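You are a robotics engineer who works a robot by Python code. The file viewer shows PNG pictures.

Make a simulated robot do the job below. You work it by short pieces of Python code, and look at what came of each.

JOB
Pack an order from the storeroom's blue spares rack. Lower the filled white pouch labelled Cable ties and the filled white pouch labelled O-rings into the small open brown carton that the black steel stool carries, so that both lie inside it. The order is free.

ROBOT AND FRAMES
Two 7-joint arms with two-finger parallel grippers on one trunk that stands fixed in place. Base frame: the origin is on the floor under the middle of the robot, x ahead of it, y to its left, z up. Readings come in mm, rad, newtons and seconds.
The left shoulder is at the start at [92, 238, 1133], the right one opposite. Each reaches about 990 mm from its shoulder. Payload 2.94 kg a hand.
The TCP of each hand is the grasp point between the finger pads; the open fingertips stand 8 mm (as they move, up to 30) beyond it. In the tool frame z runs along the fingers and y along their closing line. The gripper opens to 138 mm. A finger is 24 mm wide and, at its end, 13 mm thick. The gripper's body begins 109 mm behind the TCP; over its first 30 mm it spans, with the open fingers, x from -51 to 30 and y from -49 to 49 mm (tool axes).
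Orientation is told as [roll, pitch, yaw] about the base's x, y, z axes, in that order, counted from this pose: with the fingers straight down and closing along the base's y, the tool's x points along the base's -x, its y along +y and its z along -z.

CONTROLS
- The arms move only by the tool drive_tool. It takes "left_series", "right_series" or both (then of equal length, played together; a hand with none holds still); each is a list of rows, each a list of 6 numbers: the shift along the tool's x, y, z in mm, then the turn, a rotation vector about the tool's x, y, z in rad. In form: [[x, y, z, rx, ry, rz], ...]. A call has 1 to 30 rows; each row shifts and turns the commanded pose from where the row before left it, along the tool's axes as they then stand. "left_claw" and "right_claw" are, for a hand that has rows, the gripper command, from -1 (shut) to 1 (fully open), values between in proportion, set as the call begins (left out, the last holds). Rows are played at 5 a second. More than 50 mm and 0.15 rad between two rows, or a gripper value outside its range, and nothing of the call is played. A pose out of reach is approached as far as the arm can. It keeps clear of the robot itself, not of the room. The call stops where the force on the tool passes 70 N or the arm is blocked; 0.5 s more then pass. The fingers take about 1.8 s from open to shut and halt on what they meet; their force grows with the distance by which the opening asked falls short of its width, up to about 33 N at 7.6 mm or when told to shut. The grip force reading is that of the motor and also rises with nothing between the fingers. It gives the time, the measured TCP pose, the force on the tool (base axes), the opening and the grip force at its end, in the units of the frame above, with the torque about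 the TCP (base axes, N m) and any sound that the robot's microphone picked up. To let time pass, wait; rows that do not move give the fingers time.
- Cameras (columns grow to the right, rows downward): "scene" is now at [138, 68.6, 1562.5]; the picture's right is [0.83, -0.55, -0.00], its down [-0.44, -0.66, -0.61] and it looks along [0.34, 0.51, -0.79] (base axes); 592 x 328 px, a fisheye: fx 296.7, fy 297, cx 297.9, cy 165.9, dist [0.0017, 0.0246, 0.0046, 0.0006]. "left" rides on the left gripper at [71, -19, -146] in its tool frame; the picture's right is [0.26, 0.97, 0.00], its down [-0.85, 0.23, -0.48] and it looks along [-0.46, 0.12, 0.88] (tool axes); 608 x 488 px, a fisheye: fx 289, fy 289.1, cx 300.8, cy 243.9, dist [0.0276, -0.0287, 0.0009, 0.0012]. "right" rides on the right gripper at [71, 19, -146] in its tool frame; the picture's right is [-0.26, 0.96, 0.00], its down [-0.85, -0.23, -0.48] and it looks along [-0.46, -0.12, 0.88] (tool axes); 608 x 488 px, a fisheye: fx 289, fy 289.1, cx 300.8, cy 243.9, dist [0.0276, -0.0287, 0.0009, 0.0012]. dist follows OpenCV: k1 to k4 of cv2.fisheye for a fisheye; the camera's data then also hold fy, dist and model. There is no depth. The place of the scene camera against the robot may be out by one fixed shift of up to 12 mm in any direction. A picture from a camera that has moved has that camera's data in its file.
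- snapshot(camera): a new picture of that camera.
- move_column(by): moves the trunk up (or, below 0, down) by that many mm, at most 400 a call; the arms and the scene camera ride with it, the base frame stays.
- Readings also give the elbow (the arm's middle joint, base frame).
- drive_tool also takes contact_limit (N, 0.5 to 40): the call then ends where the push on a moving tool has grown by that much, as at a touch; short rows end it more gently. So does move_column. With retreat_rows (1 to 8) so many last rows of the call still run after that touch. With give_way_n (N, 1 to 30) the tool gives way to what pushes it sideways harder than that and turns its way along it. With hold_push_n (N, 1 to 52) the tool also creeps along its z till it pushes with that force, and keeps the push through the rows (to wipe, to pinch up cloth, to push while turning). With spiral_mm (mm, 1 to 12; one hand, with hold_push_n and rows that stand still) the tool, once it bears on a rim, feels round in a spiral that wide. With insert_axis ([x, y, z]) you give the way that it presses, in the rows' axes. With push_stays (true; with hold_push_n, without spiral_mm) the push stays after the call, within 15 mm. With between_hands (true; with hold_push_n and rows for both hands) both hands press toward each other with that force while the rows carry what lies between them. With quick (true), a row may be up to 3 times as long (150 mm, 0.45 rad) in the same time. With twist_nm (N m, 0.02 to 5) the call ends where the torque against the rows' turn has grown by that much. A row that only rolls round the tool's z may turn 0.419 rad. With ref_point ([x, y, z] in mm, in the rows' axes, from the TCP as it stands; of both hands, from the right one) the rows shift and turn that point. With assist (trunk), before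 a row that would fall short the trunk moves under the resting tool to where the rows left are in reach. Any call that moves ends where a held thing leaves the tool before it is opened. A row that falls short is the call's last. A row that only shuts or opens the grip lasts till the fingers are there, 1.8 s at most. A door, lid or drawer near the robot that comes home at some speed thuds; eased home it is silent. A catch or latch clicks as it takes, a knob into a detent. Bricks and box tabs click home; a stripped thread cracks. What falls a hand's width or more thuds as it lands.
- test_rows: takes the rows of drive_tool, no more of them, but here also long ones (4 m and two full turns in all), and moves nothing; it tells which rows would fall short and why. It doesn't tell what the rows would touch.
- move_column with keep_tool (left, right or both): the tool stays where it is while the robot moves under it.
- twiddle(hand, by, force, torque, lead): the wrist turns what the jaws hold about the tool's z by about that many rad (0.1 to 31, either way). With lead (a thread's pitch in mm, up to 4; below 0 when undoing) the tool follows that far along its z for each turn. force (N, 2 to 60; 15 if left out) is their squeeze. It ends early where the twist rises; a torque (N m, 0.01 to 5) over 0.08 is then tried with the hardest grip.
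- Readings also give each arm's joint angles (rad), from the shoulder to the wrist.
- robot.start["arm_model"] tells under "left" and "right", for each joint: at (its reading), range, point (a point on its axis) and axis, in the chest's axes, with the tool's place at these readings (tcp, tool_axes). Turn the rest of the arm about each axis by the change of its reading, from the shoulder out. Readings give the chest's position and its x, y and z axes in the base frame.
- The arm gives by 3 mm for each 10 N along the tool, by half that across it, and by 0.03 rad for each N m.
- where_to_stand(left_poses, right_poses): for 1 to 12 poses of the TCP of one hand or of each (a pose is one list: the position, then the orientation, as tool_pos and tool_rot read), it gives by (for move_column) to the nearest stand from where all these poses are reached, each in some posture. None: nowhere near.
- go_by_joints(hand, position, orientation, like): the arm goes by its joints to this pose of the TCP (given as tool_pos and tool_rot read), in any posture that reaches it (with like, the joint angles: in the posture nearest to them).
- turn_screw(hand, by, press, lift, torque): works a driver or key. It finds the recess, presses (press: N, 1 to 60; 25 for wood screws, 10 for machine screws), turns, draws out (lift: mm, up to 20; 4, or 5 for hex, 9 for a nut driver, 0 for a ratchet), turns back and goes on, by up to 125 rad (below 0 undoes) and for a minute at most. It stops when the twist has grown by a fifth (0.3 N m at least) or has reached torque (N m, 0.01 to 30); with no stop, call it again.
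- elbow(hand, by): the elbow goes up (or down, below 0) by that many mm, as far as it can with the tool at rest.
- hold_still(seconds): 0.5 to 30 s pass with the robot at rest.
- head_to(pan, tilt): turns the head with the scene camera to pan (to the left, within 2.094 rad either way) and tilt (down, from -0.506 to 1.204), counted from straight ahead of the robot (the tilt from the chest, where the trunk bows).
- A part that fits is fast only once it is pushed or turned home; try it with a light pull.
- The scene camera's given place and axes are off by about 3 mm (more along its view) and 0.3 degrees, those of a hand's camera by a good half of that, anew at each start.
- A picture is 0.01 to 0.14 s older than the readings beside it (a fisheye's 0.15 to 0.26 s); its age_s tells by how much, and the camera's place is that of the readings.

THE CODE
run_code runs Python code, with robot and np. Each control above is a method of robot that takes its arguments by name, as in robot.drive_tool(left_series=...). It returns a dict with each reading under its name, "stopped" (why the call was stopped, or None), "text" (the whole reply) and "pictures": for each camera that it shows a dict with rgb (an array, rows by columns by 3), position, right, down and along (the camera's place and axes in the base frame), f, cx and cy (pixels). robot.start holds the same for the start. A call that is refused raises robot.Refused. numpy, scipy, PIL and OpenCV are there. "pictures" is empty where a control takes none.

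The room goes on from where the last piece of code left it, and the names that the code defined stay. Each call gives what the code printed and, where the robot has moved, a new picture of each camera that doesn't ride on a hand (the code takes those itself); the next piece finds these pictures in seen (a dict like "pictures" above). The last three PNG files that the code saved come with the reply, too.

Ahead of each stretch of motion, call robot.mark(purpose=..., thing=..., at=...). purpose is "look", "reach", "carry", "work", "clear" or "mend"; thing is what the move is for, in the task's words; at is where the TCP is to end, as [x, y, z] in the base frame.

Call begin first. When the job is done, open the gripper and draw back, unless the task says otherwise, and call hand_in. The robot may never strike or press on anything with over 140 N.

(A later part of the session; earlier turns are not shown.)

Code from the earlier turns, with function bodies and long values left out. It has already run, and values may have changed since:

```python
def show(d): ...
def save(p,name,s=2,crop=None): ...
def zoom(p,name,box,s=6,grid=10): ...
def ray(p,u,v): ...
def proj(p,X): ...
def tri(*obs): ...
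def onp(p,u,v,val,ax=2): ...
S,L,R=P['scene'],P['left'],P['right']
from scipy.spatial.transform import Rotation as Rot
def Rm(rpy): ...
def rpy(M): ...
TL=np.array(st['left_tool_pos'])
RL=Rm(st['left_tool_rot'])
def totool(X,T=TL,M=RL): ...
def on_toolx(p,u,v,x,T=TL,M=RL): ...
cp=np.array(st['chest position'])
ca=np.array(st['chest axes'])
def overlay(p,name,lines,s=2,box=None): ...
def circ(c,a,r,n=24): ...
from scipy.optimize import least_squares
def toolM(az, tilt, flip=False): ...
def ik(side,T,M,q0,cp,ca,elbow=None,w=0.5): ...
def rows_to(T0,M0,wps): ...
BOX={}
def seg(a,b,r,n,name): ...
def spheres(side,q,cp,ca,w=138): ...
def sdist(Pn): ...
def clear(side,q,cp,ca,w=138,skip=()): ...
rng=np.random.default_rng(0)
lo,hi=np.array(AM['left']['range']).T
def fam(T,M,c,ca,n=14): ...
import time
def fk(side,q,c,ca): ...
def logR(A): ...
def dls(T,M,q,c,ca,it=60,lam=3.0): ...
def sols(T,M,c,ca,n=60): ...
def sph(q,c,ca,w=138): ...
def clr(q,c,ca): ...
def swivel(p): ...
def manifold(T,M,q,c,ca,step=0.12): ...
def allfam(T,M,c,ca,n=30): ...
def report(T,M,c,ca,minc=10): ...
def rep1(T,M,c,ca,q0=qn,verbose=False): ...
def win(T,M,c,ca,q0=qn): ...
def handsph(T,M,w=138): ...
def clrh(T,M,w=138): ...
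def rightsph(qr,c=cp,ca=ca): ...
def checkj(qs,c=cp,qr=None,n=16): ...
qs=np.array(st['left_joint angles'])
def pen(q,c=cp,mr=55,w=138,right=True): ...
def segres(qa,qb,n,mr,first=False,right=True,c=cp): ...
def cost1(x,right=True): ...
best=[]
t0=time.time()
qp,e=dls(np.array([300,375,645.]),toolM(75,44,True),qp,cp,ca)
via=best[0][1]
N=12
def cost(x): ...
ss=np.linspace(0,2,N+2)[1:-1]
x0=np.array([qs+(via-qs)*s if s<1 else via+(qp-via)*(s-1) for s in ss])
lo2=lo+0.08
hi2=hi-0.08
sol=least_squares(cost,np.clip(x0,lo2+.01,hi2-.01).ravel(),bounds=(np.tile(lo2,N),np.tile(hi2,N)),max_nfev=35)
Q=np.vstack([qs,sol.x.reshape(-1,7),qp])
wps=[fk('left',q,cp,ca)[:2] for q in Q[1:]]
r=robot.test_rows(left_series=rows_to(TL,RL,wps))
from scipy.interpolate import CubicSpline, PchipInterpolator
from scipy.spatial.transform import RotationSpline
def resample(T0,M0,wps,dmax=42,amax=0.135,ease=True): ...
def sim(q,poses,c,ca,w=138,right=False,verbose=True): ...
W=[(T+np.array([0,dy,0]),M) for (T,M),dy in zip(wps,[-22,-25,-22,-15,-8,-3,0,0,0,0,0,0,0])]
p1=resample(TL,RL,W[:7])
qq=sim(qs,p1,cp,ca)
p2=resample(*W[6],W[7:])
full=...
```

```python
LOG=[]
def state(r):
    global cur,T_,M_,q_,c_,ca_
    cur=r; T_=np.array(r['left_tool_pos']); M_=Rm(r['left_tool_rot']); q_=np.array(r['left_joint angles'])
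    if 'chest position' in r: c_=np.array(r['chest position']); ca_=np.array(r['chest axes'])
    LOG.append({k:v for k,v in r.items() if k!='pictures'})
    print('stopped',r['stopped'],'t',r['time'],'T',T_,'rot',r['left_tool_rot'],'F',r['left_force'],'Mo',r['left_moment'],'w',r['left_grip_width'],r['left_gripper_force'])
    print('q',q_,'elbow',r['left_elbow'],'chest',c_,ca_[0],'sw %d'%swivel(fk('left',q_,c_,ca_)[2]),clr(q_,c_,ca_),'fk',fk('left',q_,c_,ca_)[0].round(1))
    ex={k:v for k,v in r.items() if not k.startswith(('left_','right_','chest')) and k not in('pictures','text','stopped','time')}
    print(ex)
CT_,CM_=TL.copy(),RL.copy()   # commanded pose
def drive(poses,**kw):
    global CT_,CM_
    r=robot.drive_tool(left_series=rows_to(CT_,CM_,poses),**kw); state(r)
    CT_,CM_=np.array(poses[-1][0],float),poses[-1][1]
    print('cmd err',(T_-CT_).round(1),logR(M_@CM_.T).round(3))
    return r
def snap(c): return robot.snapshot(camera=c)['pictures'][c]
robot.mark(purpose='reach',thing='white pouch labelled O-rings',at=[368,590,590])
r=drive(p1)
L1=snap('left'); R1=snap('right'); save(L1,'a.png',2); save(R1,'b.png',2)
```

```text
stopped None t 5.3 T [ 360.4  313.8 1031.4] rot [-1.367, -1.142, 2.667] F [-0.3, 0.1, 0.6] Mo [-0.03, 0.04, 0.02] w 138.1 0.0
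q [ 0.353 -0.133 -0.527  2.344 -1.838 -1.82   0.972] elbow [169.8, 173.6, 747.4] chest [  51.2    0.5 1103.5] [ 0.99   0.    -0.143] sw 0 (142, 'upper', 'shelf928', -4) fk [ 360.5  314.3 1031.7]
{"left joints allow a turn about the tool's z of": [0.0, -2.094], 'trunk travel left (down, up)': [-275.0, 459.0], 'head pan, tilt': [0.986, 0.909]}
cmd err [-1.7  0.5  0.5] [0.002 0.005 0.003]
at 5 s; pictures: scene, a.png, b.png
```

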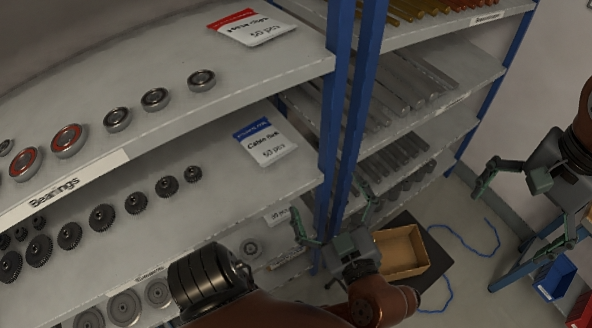

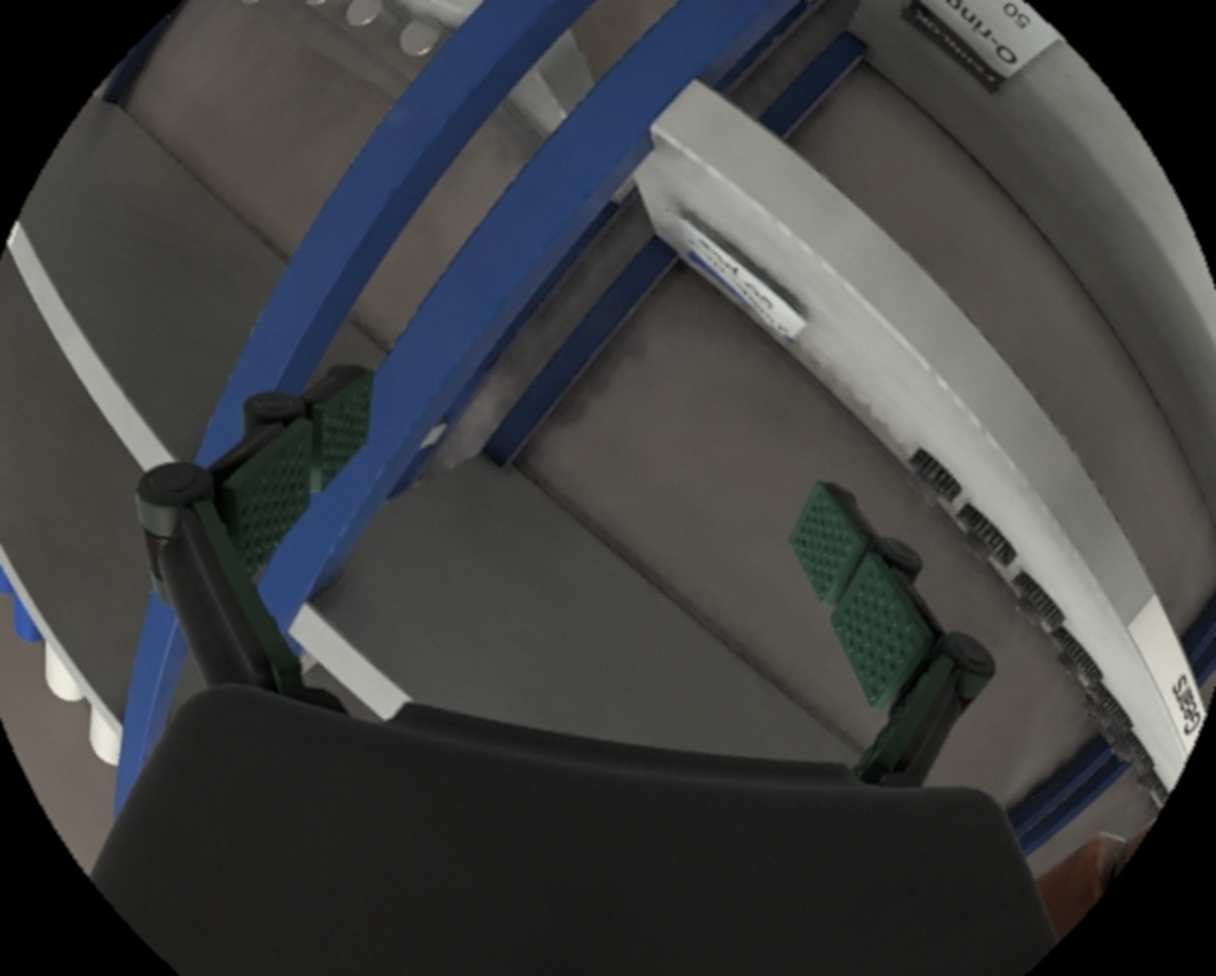

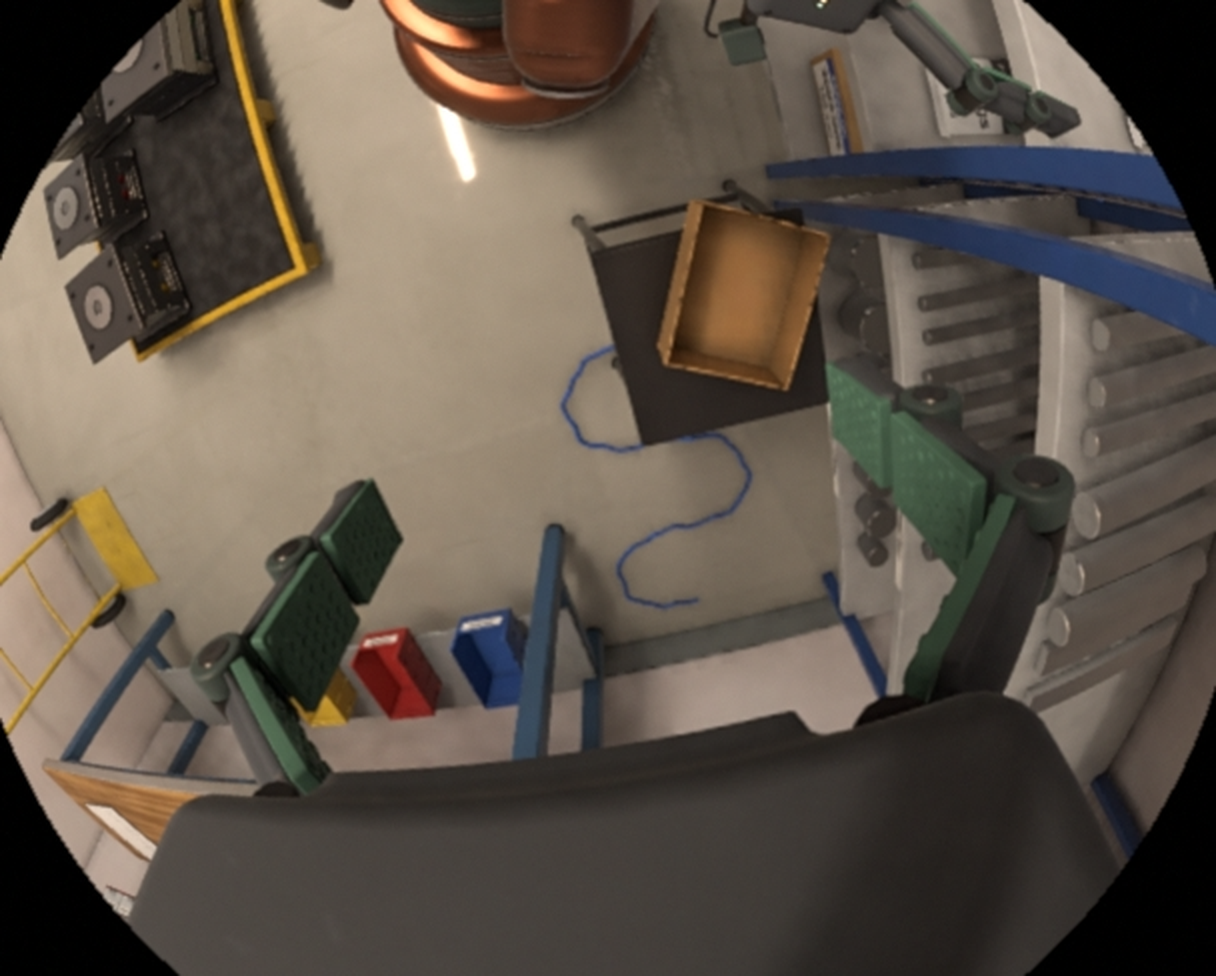

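```python
S1=seen['scene']
zoom(L1,'a.png',(305,30,425,190),7)
zoom(L1,'b.png',(420,0,560,70),8)
zoom(S1,'c.png',(220,90,350,240),7)
print(L1['position'])
```

```text
[365.1 158.2 987.8]
at 5 s; pictures: a.png, b.png, c.png
```

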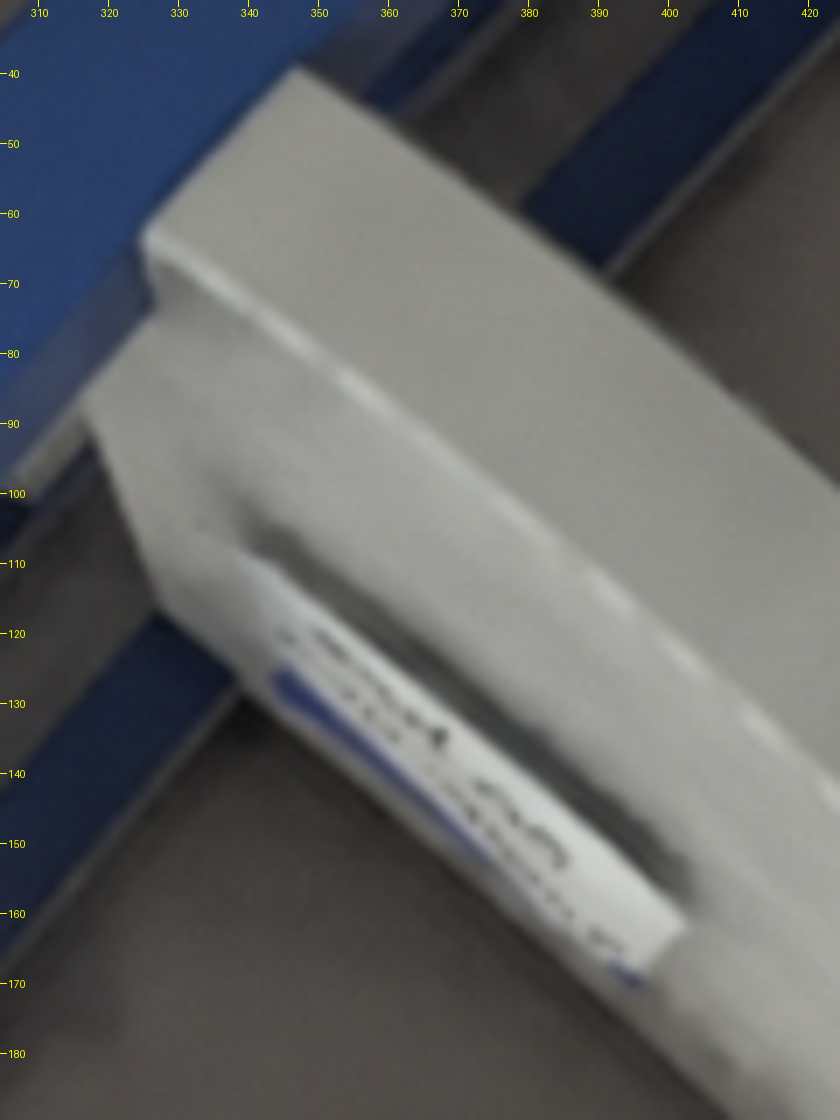

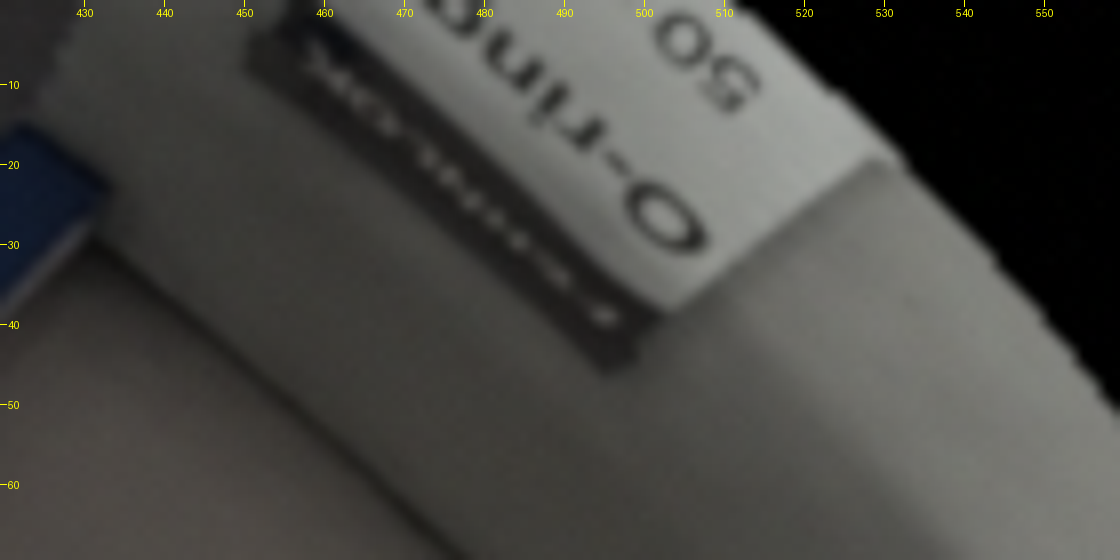

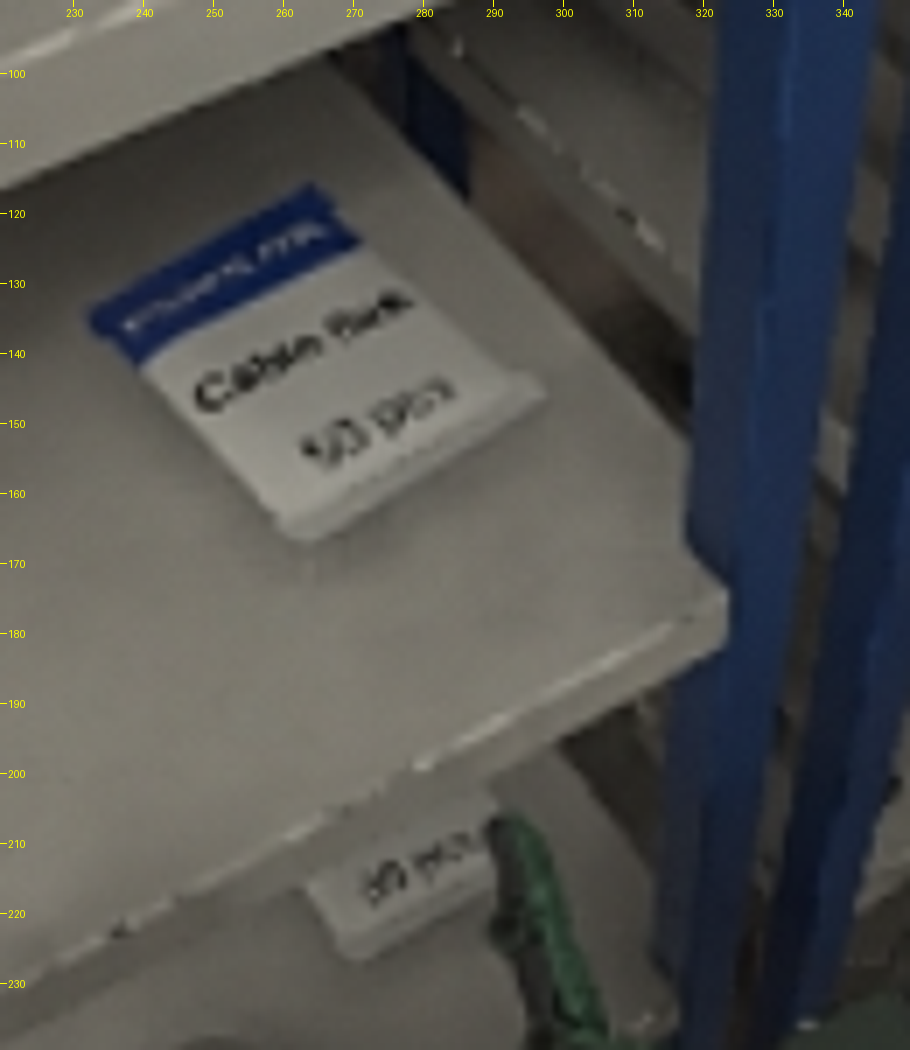

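```python
print('shelf corner top',tri((L1,325,63),(L,334,259)),tri((L1,325,63),(S1,323,174.5)))
c0=tri((L1,325,63),(L,334,259))[0]
print('lip bottom',onp(L1,347,39,c0[1],1))
print('post back',tri((L1,327,75),(L,351,265)))
print('top shelf corner',onp(L1,152,301,c0[1],1),onp(L1,144.5,315,c0[1],1))
print('CT near-left',tri((L1,402.5,161.5),(L,422,210)),tri((L1,402.5,161.5),(S1,263,167)))
print('CT near-right',tri((L1,338,107),(S1,297.5,146)))
print('CT far-left',tri((L1,396,170.5),(L,498,227)))
print('CT 5',tri((L1,383.5,151),(L,435,231)))
print('OR O',tri((L1,502.5,27),(R,487.5,34)))
print('OR 0',tri((L1,504.5,4),(R,474,42)))
print('OR band left',tri((L1,503,38.5),(R,495,29)))
print('OR band right',tri((L1,460,0),(R,501.5,66)))
for z in (585,590,595): print(z,'OR far corners',onp(L1,496,46.5,z),onp(L1,450,8,z),'near',onp(R,461.5,27,z),onp(R,471,68,z),onp(L1,531,21,z))
```

```text
shelf corner top (array([444.2, 414.8, 923.2]), [2.9, 2.9]) (array([450.5, 421.3, 923.2]), [1.5, 1.5])
lip bottom [447.3 414.8 892.2]
post back (array([445.1, 444.9, 925.4]), [1.5, 1.5])
top shelf corner [ 446.6  414.8 1245.6] [ 446.   414.8 1274.4]
CT near-left (array([323.2, 517.4, 932.7]), [3.6, 3.6]) (array([326.7, 524.5, 933.3]), [0.9, 0.9])
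CT near-right (array([438.7, 534.3, 934.5]), [6.5, 6.5])
CT far-left (array([305.3, 679.2, 929.1]), [2.2, 2.2])
CT 5 (array([348.1, 554.1, 934.3]), [3.2, 3.2])
OR O (array([333.3, 593. , 602.1]), [4.6, 4.6])
OR 0 (array([358. , 534. , 606.6]), [4.1, 4.1])
OR band left (array([314.6, 641.1, 583.9]), [5.8, 5.8])
OR band right (array([424.8, 637. , 583.1]), [1.3, 1.3])
585 OR far corners [317.2 675.8 585. ] [433.8 679.6 585. ] near [306.9 520.8 585. ] [427.4 521.3 585. ] [313.4 535.3 585. ]
590 OR far corners [317.8 669.4 590. ] [432.9 673.1 590. ] near [307.8 517.6 590. ] [427.5 518.1 590. ] [314.  530.6 590. ]
595 OR far corners [318.4 663.  595. ] [432.1 666.7 595. ] near [308.7 514.3 595. ] [427.5 514.9 595. ] [314.7 525.9 595. ]
at 5 s; pictures: none, as the robot has not moved
```

```python
T,M,p,a=fk('left',q_,c_,ca_)
ln=[(p,'yellow'),([p[6],T],'yellow'),([p[5]-40*a[5],p[5]+110*a[5]],'cyan'),(circ(p[5]-32*a[5],a[5],35),'lime'),(circ(p[5]+45*a[5],a[5],35),'red'),(circ(p[5]+90*a[5],a[5],35),'white')]
for k in range(-40,111,10): ln.append(([p[5]+k*a[5]],'cyan'))
overlay(S1,'a.png',ln,7,(300,210,460,328))
zoom(S1,'b.png',(300,210,460,328),7)
print(a[5],p[5])
```

```text
[ 0.806 -0.285 -0.519] [ 287.685   68.732 1053.15 ]
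at 5 s; pictures: a.png, b.png
```

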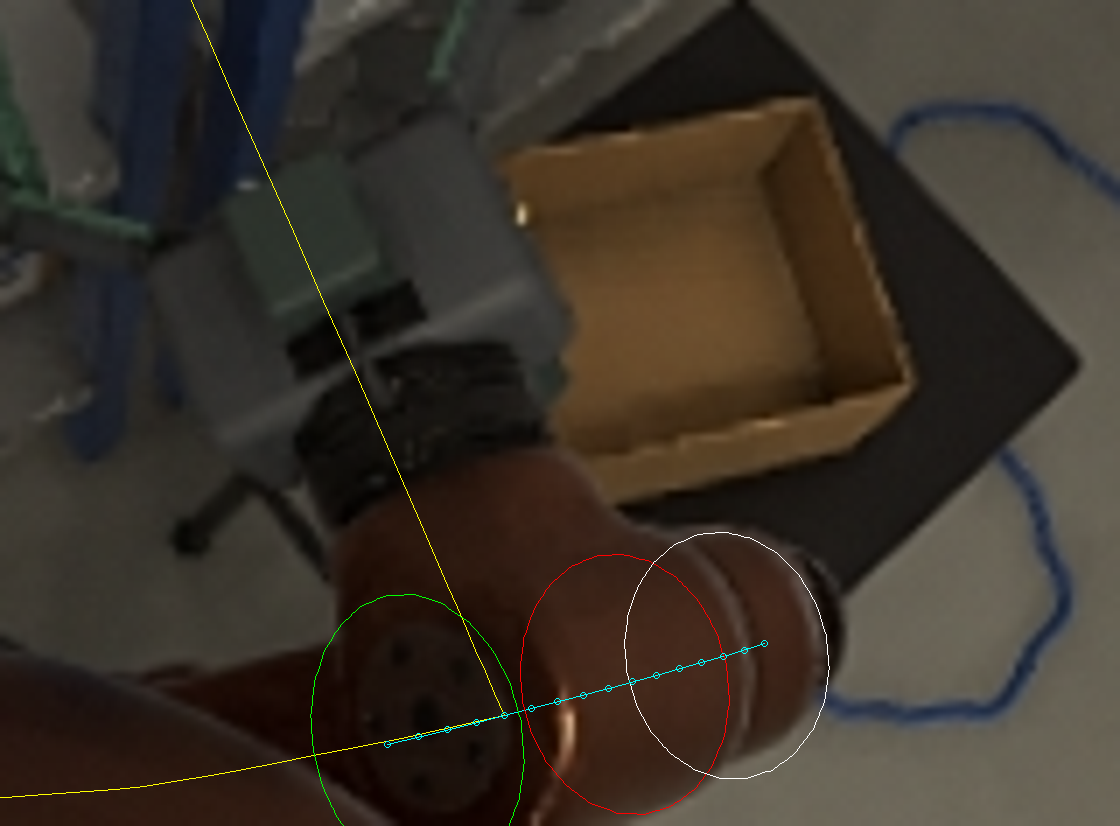

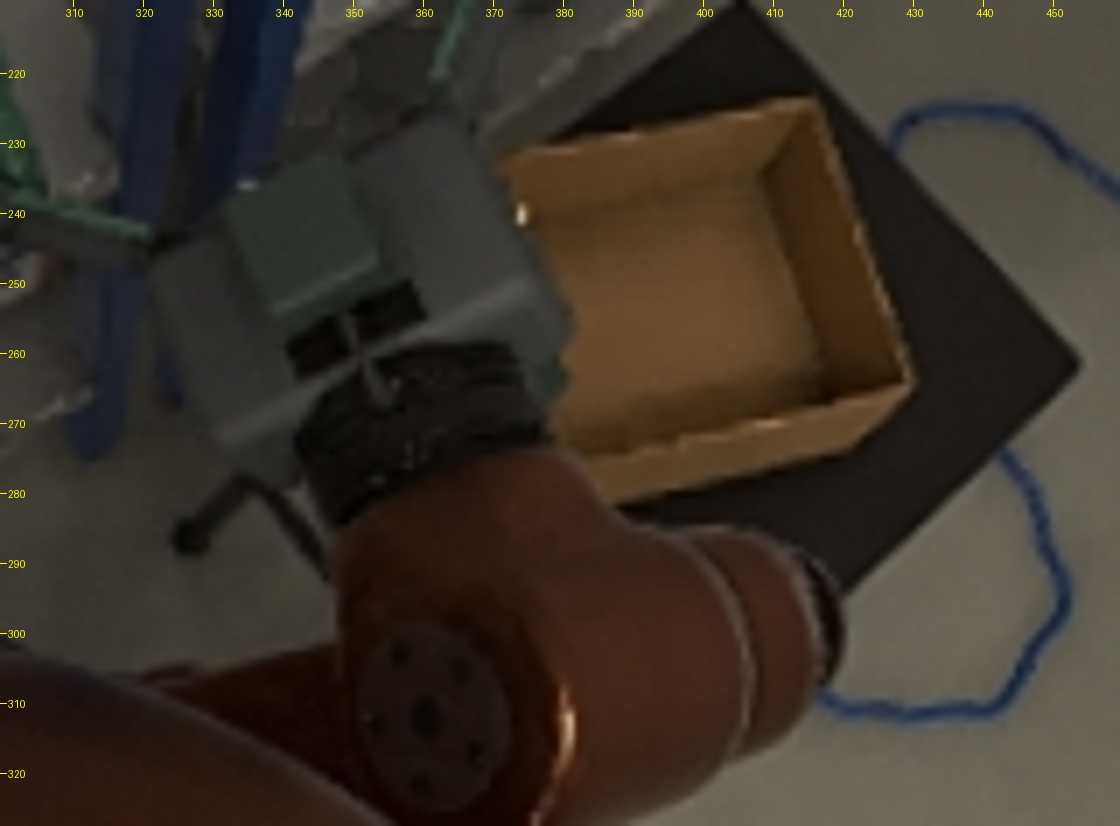

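```python
for k in [k for k in BOX if 'shelf' in k]: del BOX[k]
for zs in (221,572,924,1275):
    BOX['shelf%d'%zs]=([-700,412,zs-31],[480,810,zs])
    BOX['rshelf%d'%zs]=([500,408,zs-31],[1500,810,zs])
BOX['post']=([442,411,0],[480,447,2000])
BOX['gears']=([-700,560,924],[180,620,975]); BOX['pulleys']=([-700,440,572],[285,540,596])
BN=list(BOX); BLO=np.array([BOX[k][0] for k in BN],float); BHI=np.array([BOX[k][1] for k in BN],float)
W2=W[7:12]+[(np.array([322,395,662.]),toolM(72,46,True)),(np.array([335,465,638.]),toolM(83,42,True))]
p2=resample(CT_,CM_,W2); print(len(p2))
qq2=sim(q_,p2,c_,ca_)
tr=robot.test_rows(left_series=rows_to(CT_,CM_,p2))['text']; print(tr)
```

```text
13
[ 369.  308. 1011.] [ 0.29 -0.08 -0.58  2.32 -1.79 -1.83  1.08] e0 sw 0 (138, 'upper', 'shelf924', -2) (87, 24, 'shelf924', 134)
[379. 301. 973.] [ 0.19 -0.01 -0.65  2.29 -1.72 -1.84  1.25] e0 sw -1 (123, 'upper', 'shelf924', 7) (75, 24, 'shelf924', 133)
[382. 299. 933.] [ 0.1   0.03 -0.69  2.28 -1.65 -1.84  1.36] e0 sw 0 (116, 'upper', 'shelf924', 12) (74, 24, 'shelf924', 134)
[380. 304. 894.] [ 0.03  0.06 -0.7   2.27 -1.56 -1.84  1.44] e0 sw 2 (110, 'upper', 'shelf924', 17) (74, 24, 'shelf924', 139)
[375. 314. 855.] [-0.04  0.09 -0.69  2.28 -1.46 -1.83  1.47] e0 sw 3 (104, 'upper', 'shelf924', 15) (82, 24, 'shelf924', 142)
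[368. 326. 818.] [-0.11  0.11 -0.66  2.28 -1.36 -1.82  1.49] e0 sw 4 (100, 'upper', 'shelf924', 17) (100, 24, 'shelf924', 145)
[357. 335. 780.] [-0.17  0.12 -0.64  2.28 -1.26 -1.81  1.5 ] e0 sw 4 (98, 'upper', 'shelf924', 15) (91, 21, 'post', 146)
[343. 342. 744.] [-0.22  0.12 -0.61  2.27 -1.16 -1.81  1.51] e0 sw 5 (97, 'upper', 'shelf924', 14) (85, 21, 'post', 147)
[331. 356. 708.] [-0.26  0.13 -0.55  2.26 -1.04 -1.79  1.49] e0 sw 3 (92, 'upper', 'shelf924', 21) (76, 21, 'post', 156)
[323. 379. 676.] [-0.29  0.16 -0.48  2.25 -0.9  -1.76  1.46] e0 sw -1 (84, 'upper', 'shelf924', 40) (61, 21, 'post', 169)
[323. 411. 653.] [-0.28  0.17 -0.36  2.22 -0.77 -1.75  1.45] e0 sw -7 (79, 'upper', 'shelf924', 64) (38, 21, 'post', 198)
[331. 448. 641.] [-0.22  0.17 -0.23  2.17 -0.67 -1.77  1.47] e0 sw -11 (78, 'upper', 'shelf924', 69) (23, 21, 'post', 242)
[335. 465. 638.] [-0.19  0.17 -0.17  2.14 -0.63 -1.78  1.47] e0 sw -13 (77, 'upper', 'shelf924', 69) (19, 21, 'post', 263)
every row is in reach
at 5 s; pictures: scene
```

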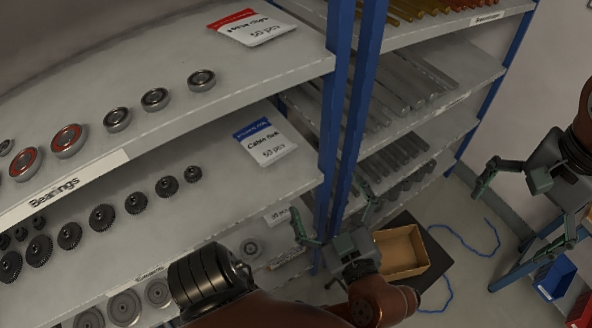

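```python
W2=W[7:12]+[(np.array([320,395,662.]),toolM(72,46,True)),(np.array([327,465,638.]),toolM(83,42,True))]
p2=resample(CT_,CM_,W2)
r=drive(p2)
L2=snap('left'); R2=snap('right'); save(L2,'a.png',2); zoom(R2,'b.png',(340,0,580,160),5,20)
```

```text
stopped None t 8.5 T [324.5 464.8 640.6] rot [0.002, -0.732, 1.447] F [-0.1, 0.5, -0.1] Mo [0.02, -0.01, 0.01] w 138.1 0.1
q [-0.213 -0.002 -0.066  2.149 -0.737 -1.66   1.323] elbow [-30.1, 245.8, 740.0] chest [  50.8   -0.9 1104.4] [ 0.99   0.    -0.142] sw -2 (92, 'wrist', 'shelf924', 8) fk [323.7 464.  639.8]
{"left joints allow a turn about the tool's z of": [6.283, -0.175], 'trunk travel left (down, up)': [-275.0, 459.0], 'head pan, tilt': [0.986, 0.909]}
cmd err [-2.5 -0.2  2.6] [-0.001  0.002 -0.   ]
at 8 s; pictures: scene, a.png, b.png
```

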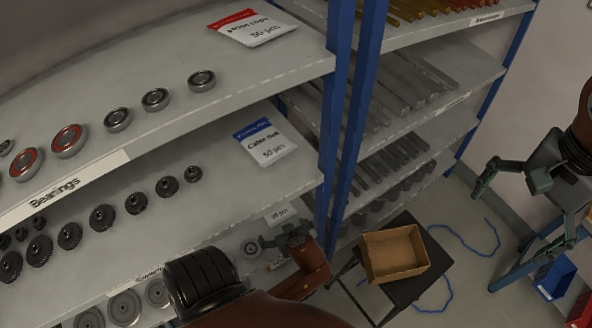

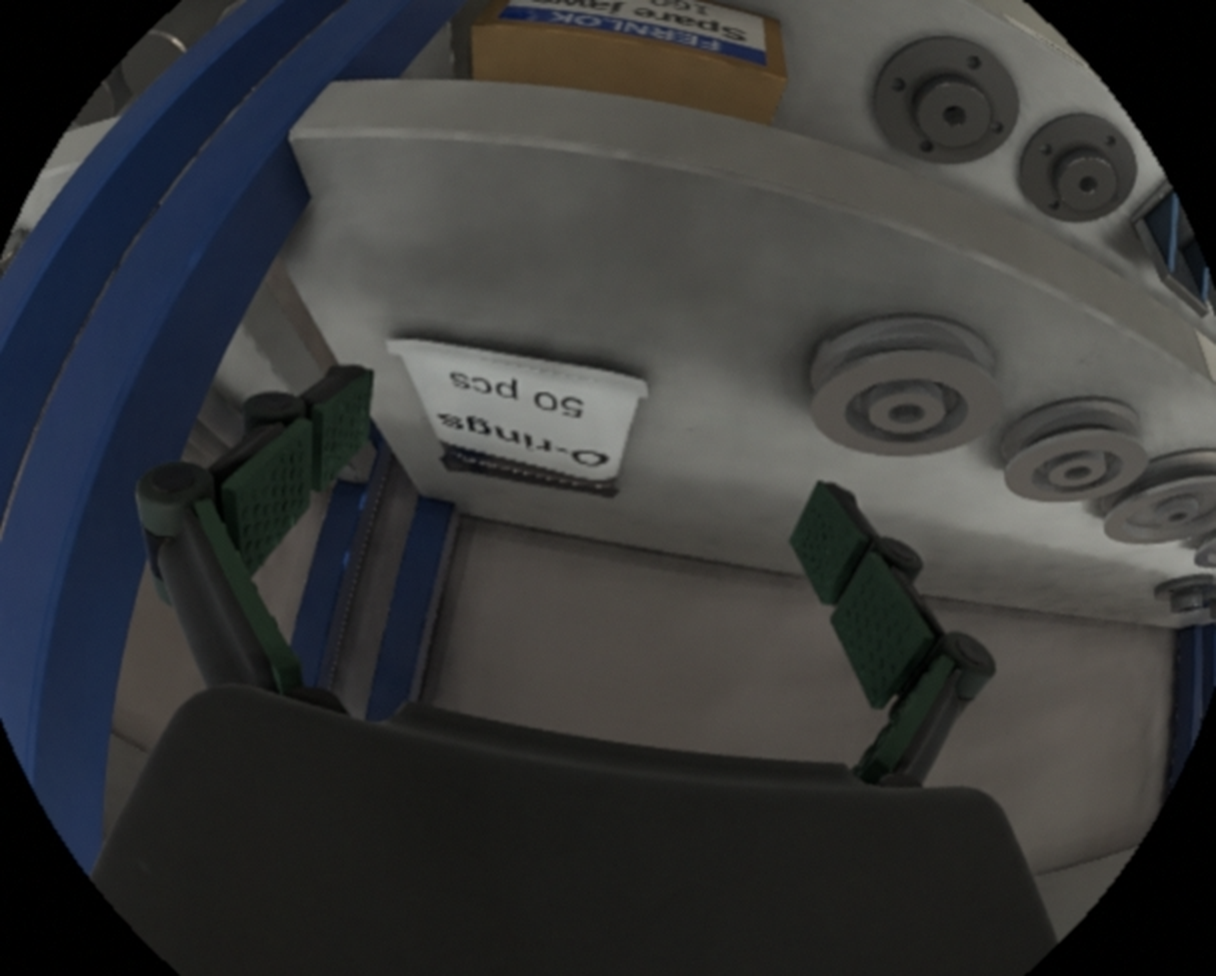

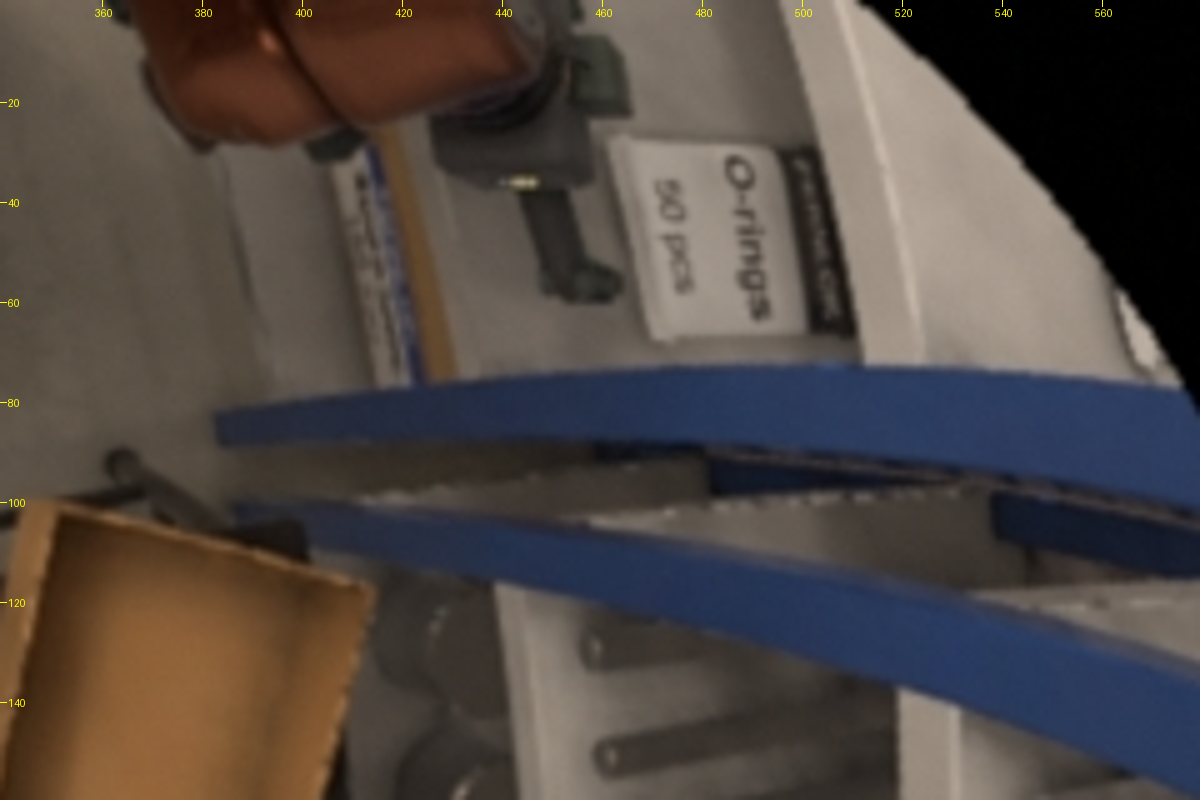

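```python
S2=seen['scene']
zoom(L2,'a.png',(180,155,340,260),7)
zoom(L2,'b.png',(125,25,205,125),8)
zoom(S2,'c.png',(345,200,465,315),8)
print(L2['position'])
```

```text
[326.1 313.6 700.6]
at 8 s; pictures: a.png, b.png, c.png
```

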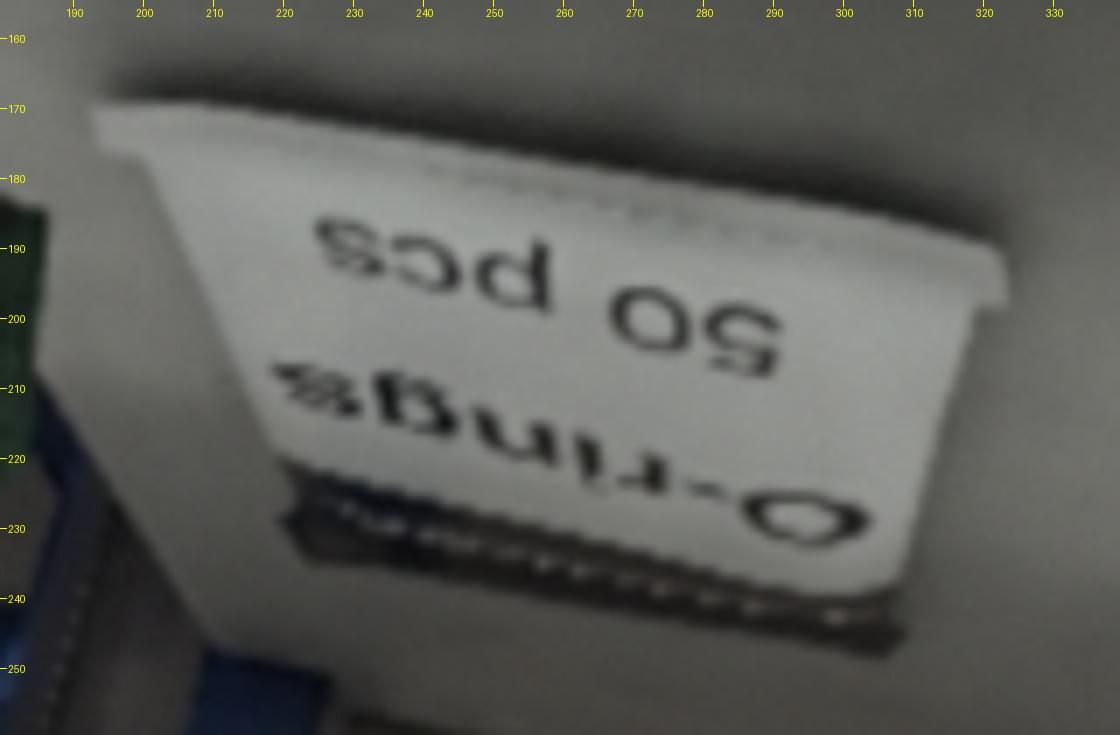

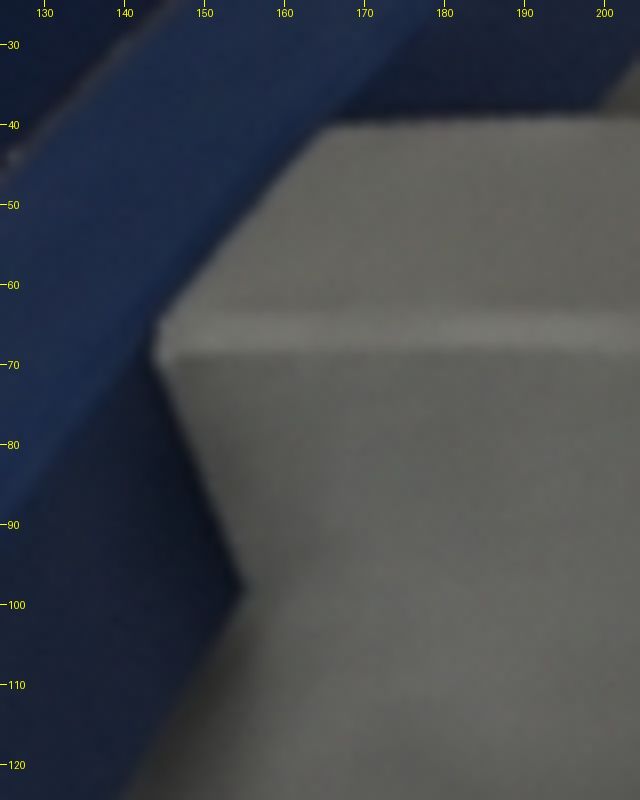

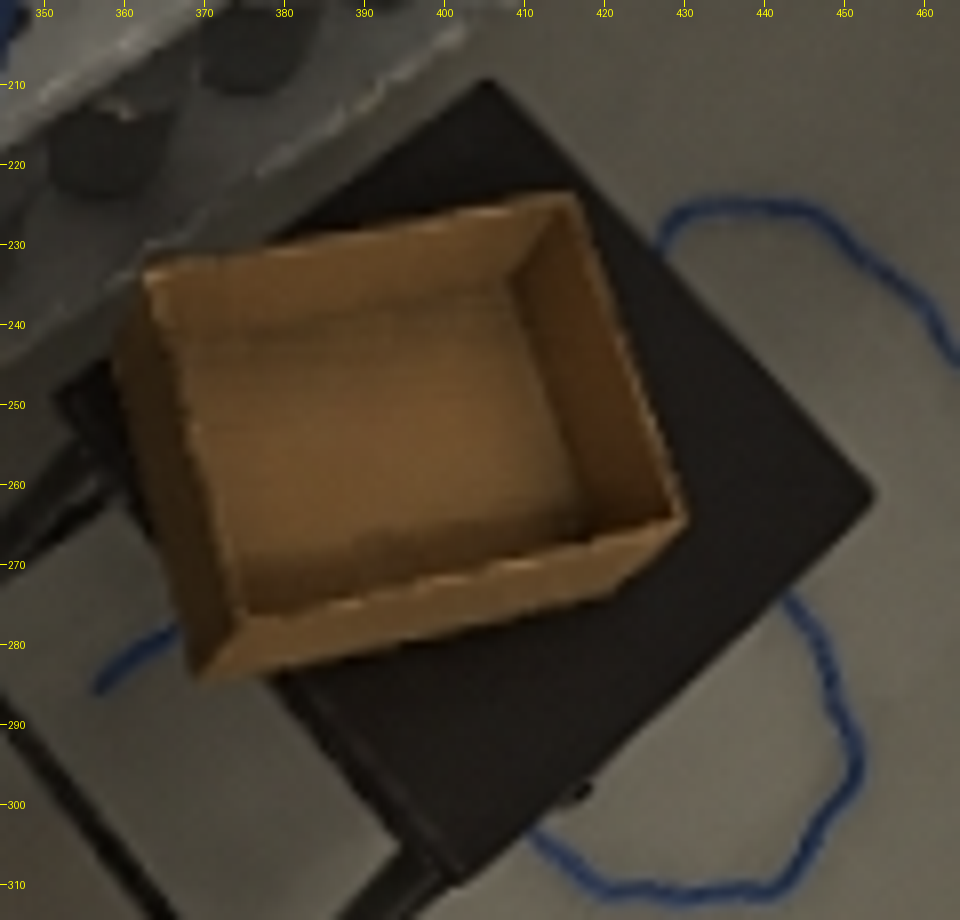

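```python
print('shelf corner',tri((L2,143.5,66),(L,320,189)),tri((L2,143.5,66),(S2,316.5,233)))
for y in (411,413,415): print(y,onp(L2,144,66,y,1),onp(L2,165,40,y,1))
print('post back',onp(L2,155,98,445,0))
print('near-left',tri((L2,322,190.5),(R,461.5,27)),tri((L2,322,190.5),(S,270,227)))
print('near-right',tri((L2,192.3,169.7),(R,471,68)))
print('far-left',tri((L2,306,248.5),(L1,496,46.5)))
print('far-right',tri((L2,223,234.5),(L1,450,8)))
print('O',tri((L2,294.5,228.5),(L1,502.5,27)),tri((L2,294.5,228.5),(R,487.5,34)))
print('0',tri((L2,272.3,200),(L1,504.5,4)),tri((L2,272.3,200),(R,474,42)))
print('band l',tri((L2,308,238),(L1,503,38.5)))
for z in (580,583,586):
    print(z,[list(onp(L2,*uv,z)) for uv in [(322,190.5),(192.3,169.7),(306,248.5),(223,234.5)]])
    print('   sides',[list(onp(L2,*uv,z)) for uv in [(318.5,199),(308,238),(200,177.5),(219,219.5)]])
```

```text
shelf corner (array([437.3, 411.3, 571.4]), [1.7, 1.7]) (array([452.2, 420.7, 556.4]), [0.9, 0.9])
411 [439.2 411.  570.4] [440.4 411.  539.6]
413 [441.5 413.  567.7] [442.8 413.  536.2]
415 [443.9 415.  565. ] [445.1 415.  532.9]
post back [445.  444.8 565.1]
near-left (array([309.6, 529.6, 569.4]), [5.4, 5.4]) (array([317.2, 529.4, 568.9]), [2.5, 2.5])
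near-right (array([429.5, 525.7, 574. ]), [3.2, 3.2])
far-left (array([314.1, 709.4, 558.9]), [0.0, 0.0])
far-right (array([437.9, 708. , 562.8]), [0.4, 0.4])
O (array([334.6, 633.8, 563.6]), [0.3, 0.3]) (array([329.2, 615.8, 572.8]), [4.9, 4.9])
0 (array([361.1, 575. , 562.2]), [0.1, 0.1]) (array([354.5, 556.6, 573.9]), [4.3, 4.3])
band l (array([316.3, 669. , 558.1]), [1.0, 1.0])
580 [[np.float64(315.9), np.float64(509.7), np.float64(580.0)], [np.float64(425.7), np.float64(511.9), np.float64(580.0)], [np.float64(315.9), np.float64(650.4), np.float64(580.0)], [np.float64(424.2), np.float64(658.4), np.float64(580.0)]]
   sides [[np.float64(316.9), np.float64(524.2), np.float64(580.0)], [np.float64(316.9), np.float64(614.8), np.float64(580.0)], [np.float64(421.3), np.float64(523.0), np.float64(580.0)], [np.float64(420.2), np.float64(610.4), np.float64(580.0)]]
583 [[np.float64(316.2), np.float64(504.9), np.float64(583.0)], [np.float64(423.3), np.float64(507.0), np.float64(583.0)], [np.float64(316.2), np.float64(642.0), np.float64(583.0)], [np.float64(421.7), np.float64(649.8), np.float64(583.0)]]
   sides [[np.float64(317.1), np.float64(518.9), np.float64(583.0)], [np.float64(317.2), np.float64(607.3), np.float64(583.0)], [np.float64(418.9), np.float64(517.8), np.float64(583.0)], [np.float64(417.8), np.float64(603.0), np.float64(583.0)]]
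586 [[np.float64(316.4), np.float64(500.0), np.float64(586.0)], [np.float64(420.8), np.float64(502.0), np.float64(586.0)], [np.float64(316.4), np.float64(633.6), np.float64(586.0)], [np.float64(419.3), np.float64(641.2), np.float64(586.0)]]
   sides [[np.float64(317.3), np.float64(513.7), np.float64(586.0)], [np.float64(317.4), np.float64(599.8), np.float64(586.0)], [np.float64(416.6), np.float64(512.6), np.float64(586.0)], [np.float64(415.5), np.float64(595.7), np.float64(586.0)]]
at 8 s; pictures: none, as the robot has not moved
```

```python
IM={'L':(L,'left'),'L1':(L1,'left'),'L2':(L2,'left'),'R':(R,'right'),'S':(S,'scene'),'S1':(S1,'scene'),'S2':(S2,'scene')}
OBS={
'sh2':[('L1',325,63),('L',334,259),('S1',323,174.5)],
'sh2b':[('L1',347,39),('S1',323,181.5)],
'sh2p':[('L1',327,75),('L',351,265),('S1',317.5,166.5)],
'sh3':[('L2',143.5,66),('L',320,189)],
'sh3p':[('L2',155,98),('L',330,194)],
'CTnl':[('L1',402.5,161.5),('L',422,210),('S1',263,167)],
'CTfl':[('L1',396,170.5),('L',498,227),('S1',231.5,134)],
'CTfr':[('L',474,282),('S1',264,115.5)],
'CTnr':[('S1',297.5,146),('R',569,75)],
'ORnl':[('L2',322,190.5),('R',461.5,27),('S',270,227)],
'ORnr':[('L2',192.3,169.7),('R',471,68),('S',297,211)],
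'ORfl':[('L2',306,248.5),('L1',496,46.5)],
'ORfr':[('L2',223,234.5),('L1',450,8)],
'O':[('L2',294.5,228.5),('L1',502.5,27),('R',487.5,34)],
'0':[('L2',272.3,200),('L1',504.5,4),('R',474,42)],
'bandl':[('L2',308,238),('L1',503,38.5),('R',495,29)],
'bandr':[('L2',219,219.5),('L1',460,0),('R',501.5,66)],
'backpost':[('L2',226,251.5),('L1',433,23)],
'A':[('L',212.7,187.5),('R',350,100),('S2',374.5,277)],
'B':[('L',263,224.5),('R',414.5,116.5),('S2',362.3,232.7)],
'C':[('L',221.5,274),('R',393.5,195),('S2',416,223.5)],
'D':[('L',175,242),('R',333,182.5),('S2',430.3,264.5)],
'Ab':[('L',221.5,178),('R',344.5,99.5),('S2',368.5,285.3)],
'Db':[('R',328.5,173),('S2',421,273.5)],
'Cin':[('L',227,256.5),('R',385,184),('S2',407.5,234.5)],
'st_fl':[('L',251,281),('R',414,200.5),('S2',405.5,209)],
'st_fr':[('L',168.5,261),('R',321.5,222.5),('S2',454,261.3)],
'st_nl':[('L',269,200.5),('R',399.5,104),('S2',351,248.5)],
'st_nr':[('R',295,126),('S2',401.8,310.5)],
'foot1':[('L',216,138),('R',288.5,110)],
'foot2':[('L',289,155),('R',364,92)],
'gear':[('S',192,172.5),('L',512,130)],
'gear2':[('S',167,184),('L',527,86)],
'pulley':[('L2',452.5,206),('L',373.5,115.5),('S2',251,247.5)],
}
CAMS=['left','right','scene']
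def corr(p,e):
    B=np.c_[p['right'],p['down'],p['along']]; B2=B@Rot.from_rotvec(e[3:6]).as_matrix()
    q=dict(p); q['position']=np.array(p['position'])+B@e[:3]; q['right'],q['down'],q['along']=B2.T; return q
def BA(OBS,verbose=True):
    names=list(OBS); X0=np.array([tri(*[(IM[i][0],u,v) for i,u,v in OBS[n]])[0] for n in names])
    def f(x):
        E=x[:18].reshape(3,6); X=x[18:].reshape(-1,3); C={k:corr(p,E[CAMS.index(c)]) for k,(p,c) in IM.items()}
        r=[(proj(C[i],X[j])-[u,v])/0.7 for j,n in enumerate(names) for i,u,v in OBS[n]]
        sg=np.array([[2,2,2.5,.004,.004,.004],[2,2,2.5,.004,.004,.004],[7,7,8,.006,.006,.006]])
        return np.r_[np.concatenate(r),(E/sg).ravel()]
    s=least_squares(f,np.r_[np.zeros(18),X0.ravel()],loss='soft_l1',x_scale=np.r_[np.tile([1,1,1,.002,.002,.002],3),np.ones(X0.size)])
    E=s.x[:18].reshape(3,6); X=s.x[18:].reshape(-1,3); r=f(s.x)*0.7; k=0
    if verbose:
        print(E[:,:3].round(1),np.degrees(E[:,3:]).round(2))
        for j,n in enumerate(names):
            m=len(OBS[n]); print(n,X[j].round(1),r[k:k+2*m].round(1)); k+=2*m
    return E,dict(zip(names,X))
E,XP=BA(OBS)
```

```text
[[ 0.8  3.  -1.9]
 [ 0.8  0.7  1. ]
 [-2.1  1.4  1.2]] [[-0.08  0.16 -0.02]
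 [-0.31  0.03  0.17]
 [-0.15 -0.15  0.23]]
sh2 [445.5 418.8 923.7] [ 0.3  0.1 -0.1  0.8  0.2  0.2]
sh2b [446.3 418.6 891. ] [-0.1 -0.  -0.3  0.1]
sh2p [445.6 448.5 926. ] [-0.6 -0.1  0.2 -0.5 -0.7  0.3]
sh3 [441.5 413.9 569.4] [ 0.2  0.1 -1.2  0.4]
sh3p [447.  448.6 564.1] [-0.  -0.   0.1 -0.1]
CTnl [322.2 520.9 933.7] [0.3 0.1 0.3 0.6 0.5 0.6]
CTfl [303.8 684.3 930.1] [-0.7 -0.2  0.6 -0.4  0.3  0.9]
CTfr [469.9 798.5 833.4] [0.2 0.  0.2 0.2]
CTnr [445.1 541.1 930.4] [ 0.1 -1.5 -0.5 -0.2]
ORnl [312.7 529.4 570.9] [ 0.1  0.  -0.1  0.4  0.  -0.1]
ORnr [433.3 530.6 571.7] [-0.  -0.   0.  -0.2  0.  -0.2]
ORfl [311.8 697.7 566.4] [ 0.1  0.  -0.1 -0.1]
ORfr [433.2 698.6 569.3] [-0. -0.  0.  0.]
O [331.8 619.1 573.2] [-0.1  0.1  0.6 -0.2  0.5  0.1]
0 [357.4 561.9 572.3] [-0.2 -0.   0.7  0.   0.5  0.1]
bandl [313.6 657.8 566. ] [-0.3 -0.1  0.4  0.5  0.   0.2]
bandr [429.4 649.6 567.6] [ 0.6  0.2 -1.4 -2.2 -0.3 -0.3]
backpost [450.6 810.7 561.2] [-0.1 -0.1  0.1  0.2]
A [471.5 149.6 664.3] [-0.2 -0.6  1.   0.3  0.2  0.3]
B [536.7 291.3 666.6] [ 0.  -0.2  0.6  0.1  0.3  0.6]
C [720.9 206.8 660.8] [-0.1  0.  -0.1  0.  -0.2 -0.2]
D [651.1  64.3 664.3] [-0.   0.  -0.2  0.  -0.2 -0.2]
Ab [470.9 149.  574.6] [-0.1 -1.3  0.2  0.2  0.2 -0.4]
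Db [651.1  62.  572.1] [-0.1  0.  -0.1 -0.2]
Cin [714.6 205.8 579.1] [ 0.4  0.7 -0.9 -0.7  0.3 -0.2]
st_fl [793.4 292.3 564.5] [0.  0.  0.2 0.1 0.  0.4]
st_fr [791.    9.1 569.1] [-0.2 -0.2  0.1  0.3 -0.4 -0. ]
st_nl [509.4 291.7 566.5] [ 0.4  0.2 -0.  -0.3  0.7  0.3]
st_nr [506.2   8.6 570. ] [-0.4  0.1 -0.3 -0.5]
foot1 [476.3 -20.5  28.3] [ 0.   0.1 -0.1 -0. ]
foot2 [476.9 320.2  24.6] [-0. -0.  0.  0.]
gear [147.6 613.9 942.2] [-0.5 -1.  -0.5 -0.1]
gear2 [ 73.2 603.9 957.9] [-0.5 -0.9 -0.5 -0.1]
pulley [209.3 489.6 582. ] [ 0.1  0.   0.1  0.5 -0.1  0.5]
at 8 s; pictures: none, as the robot has not moved
```

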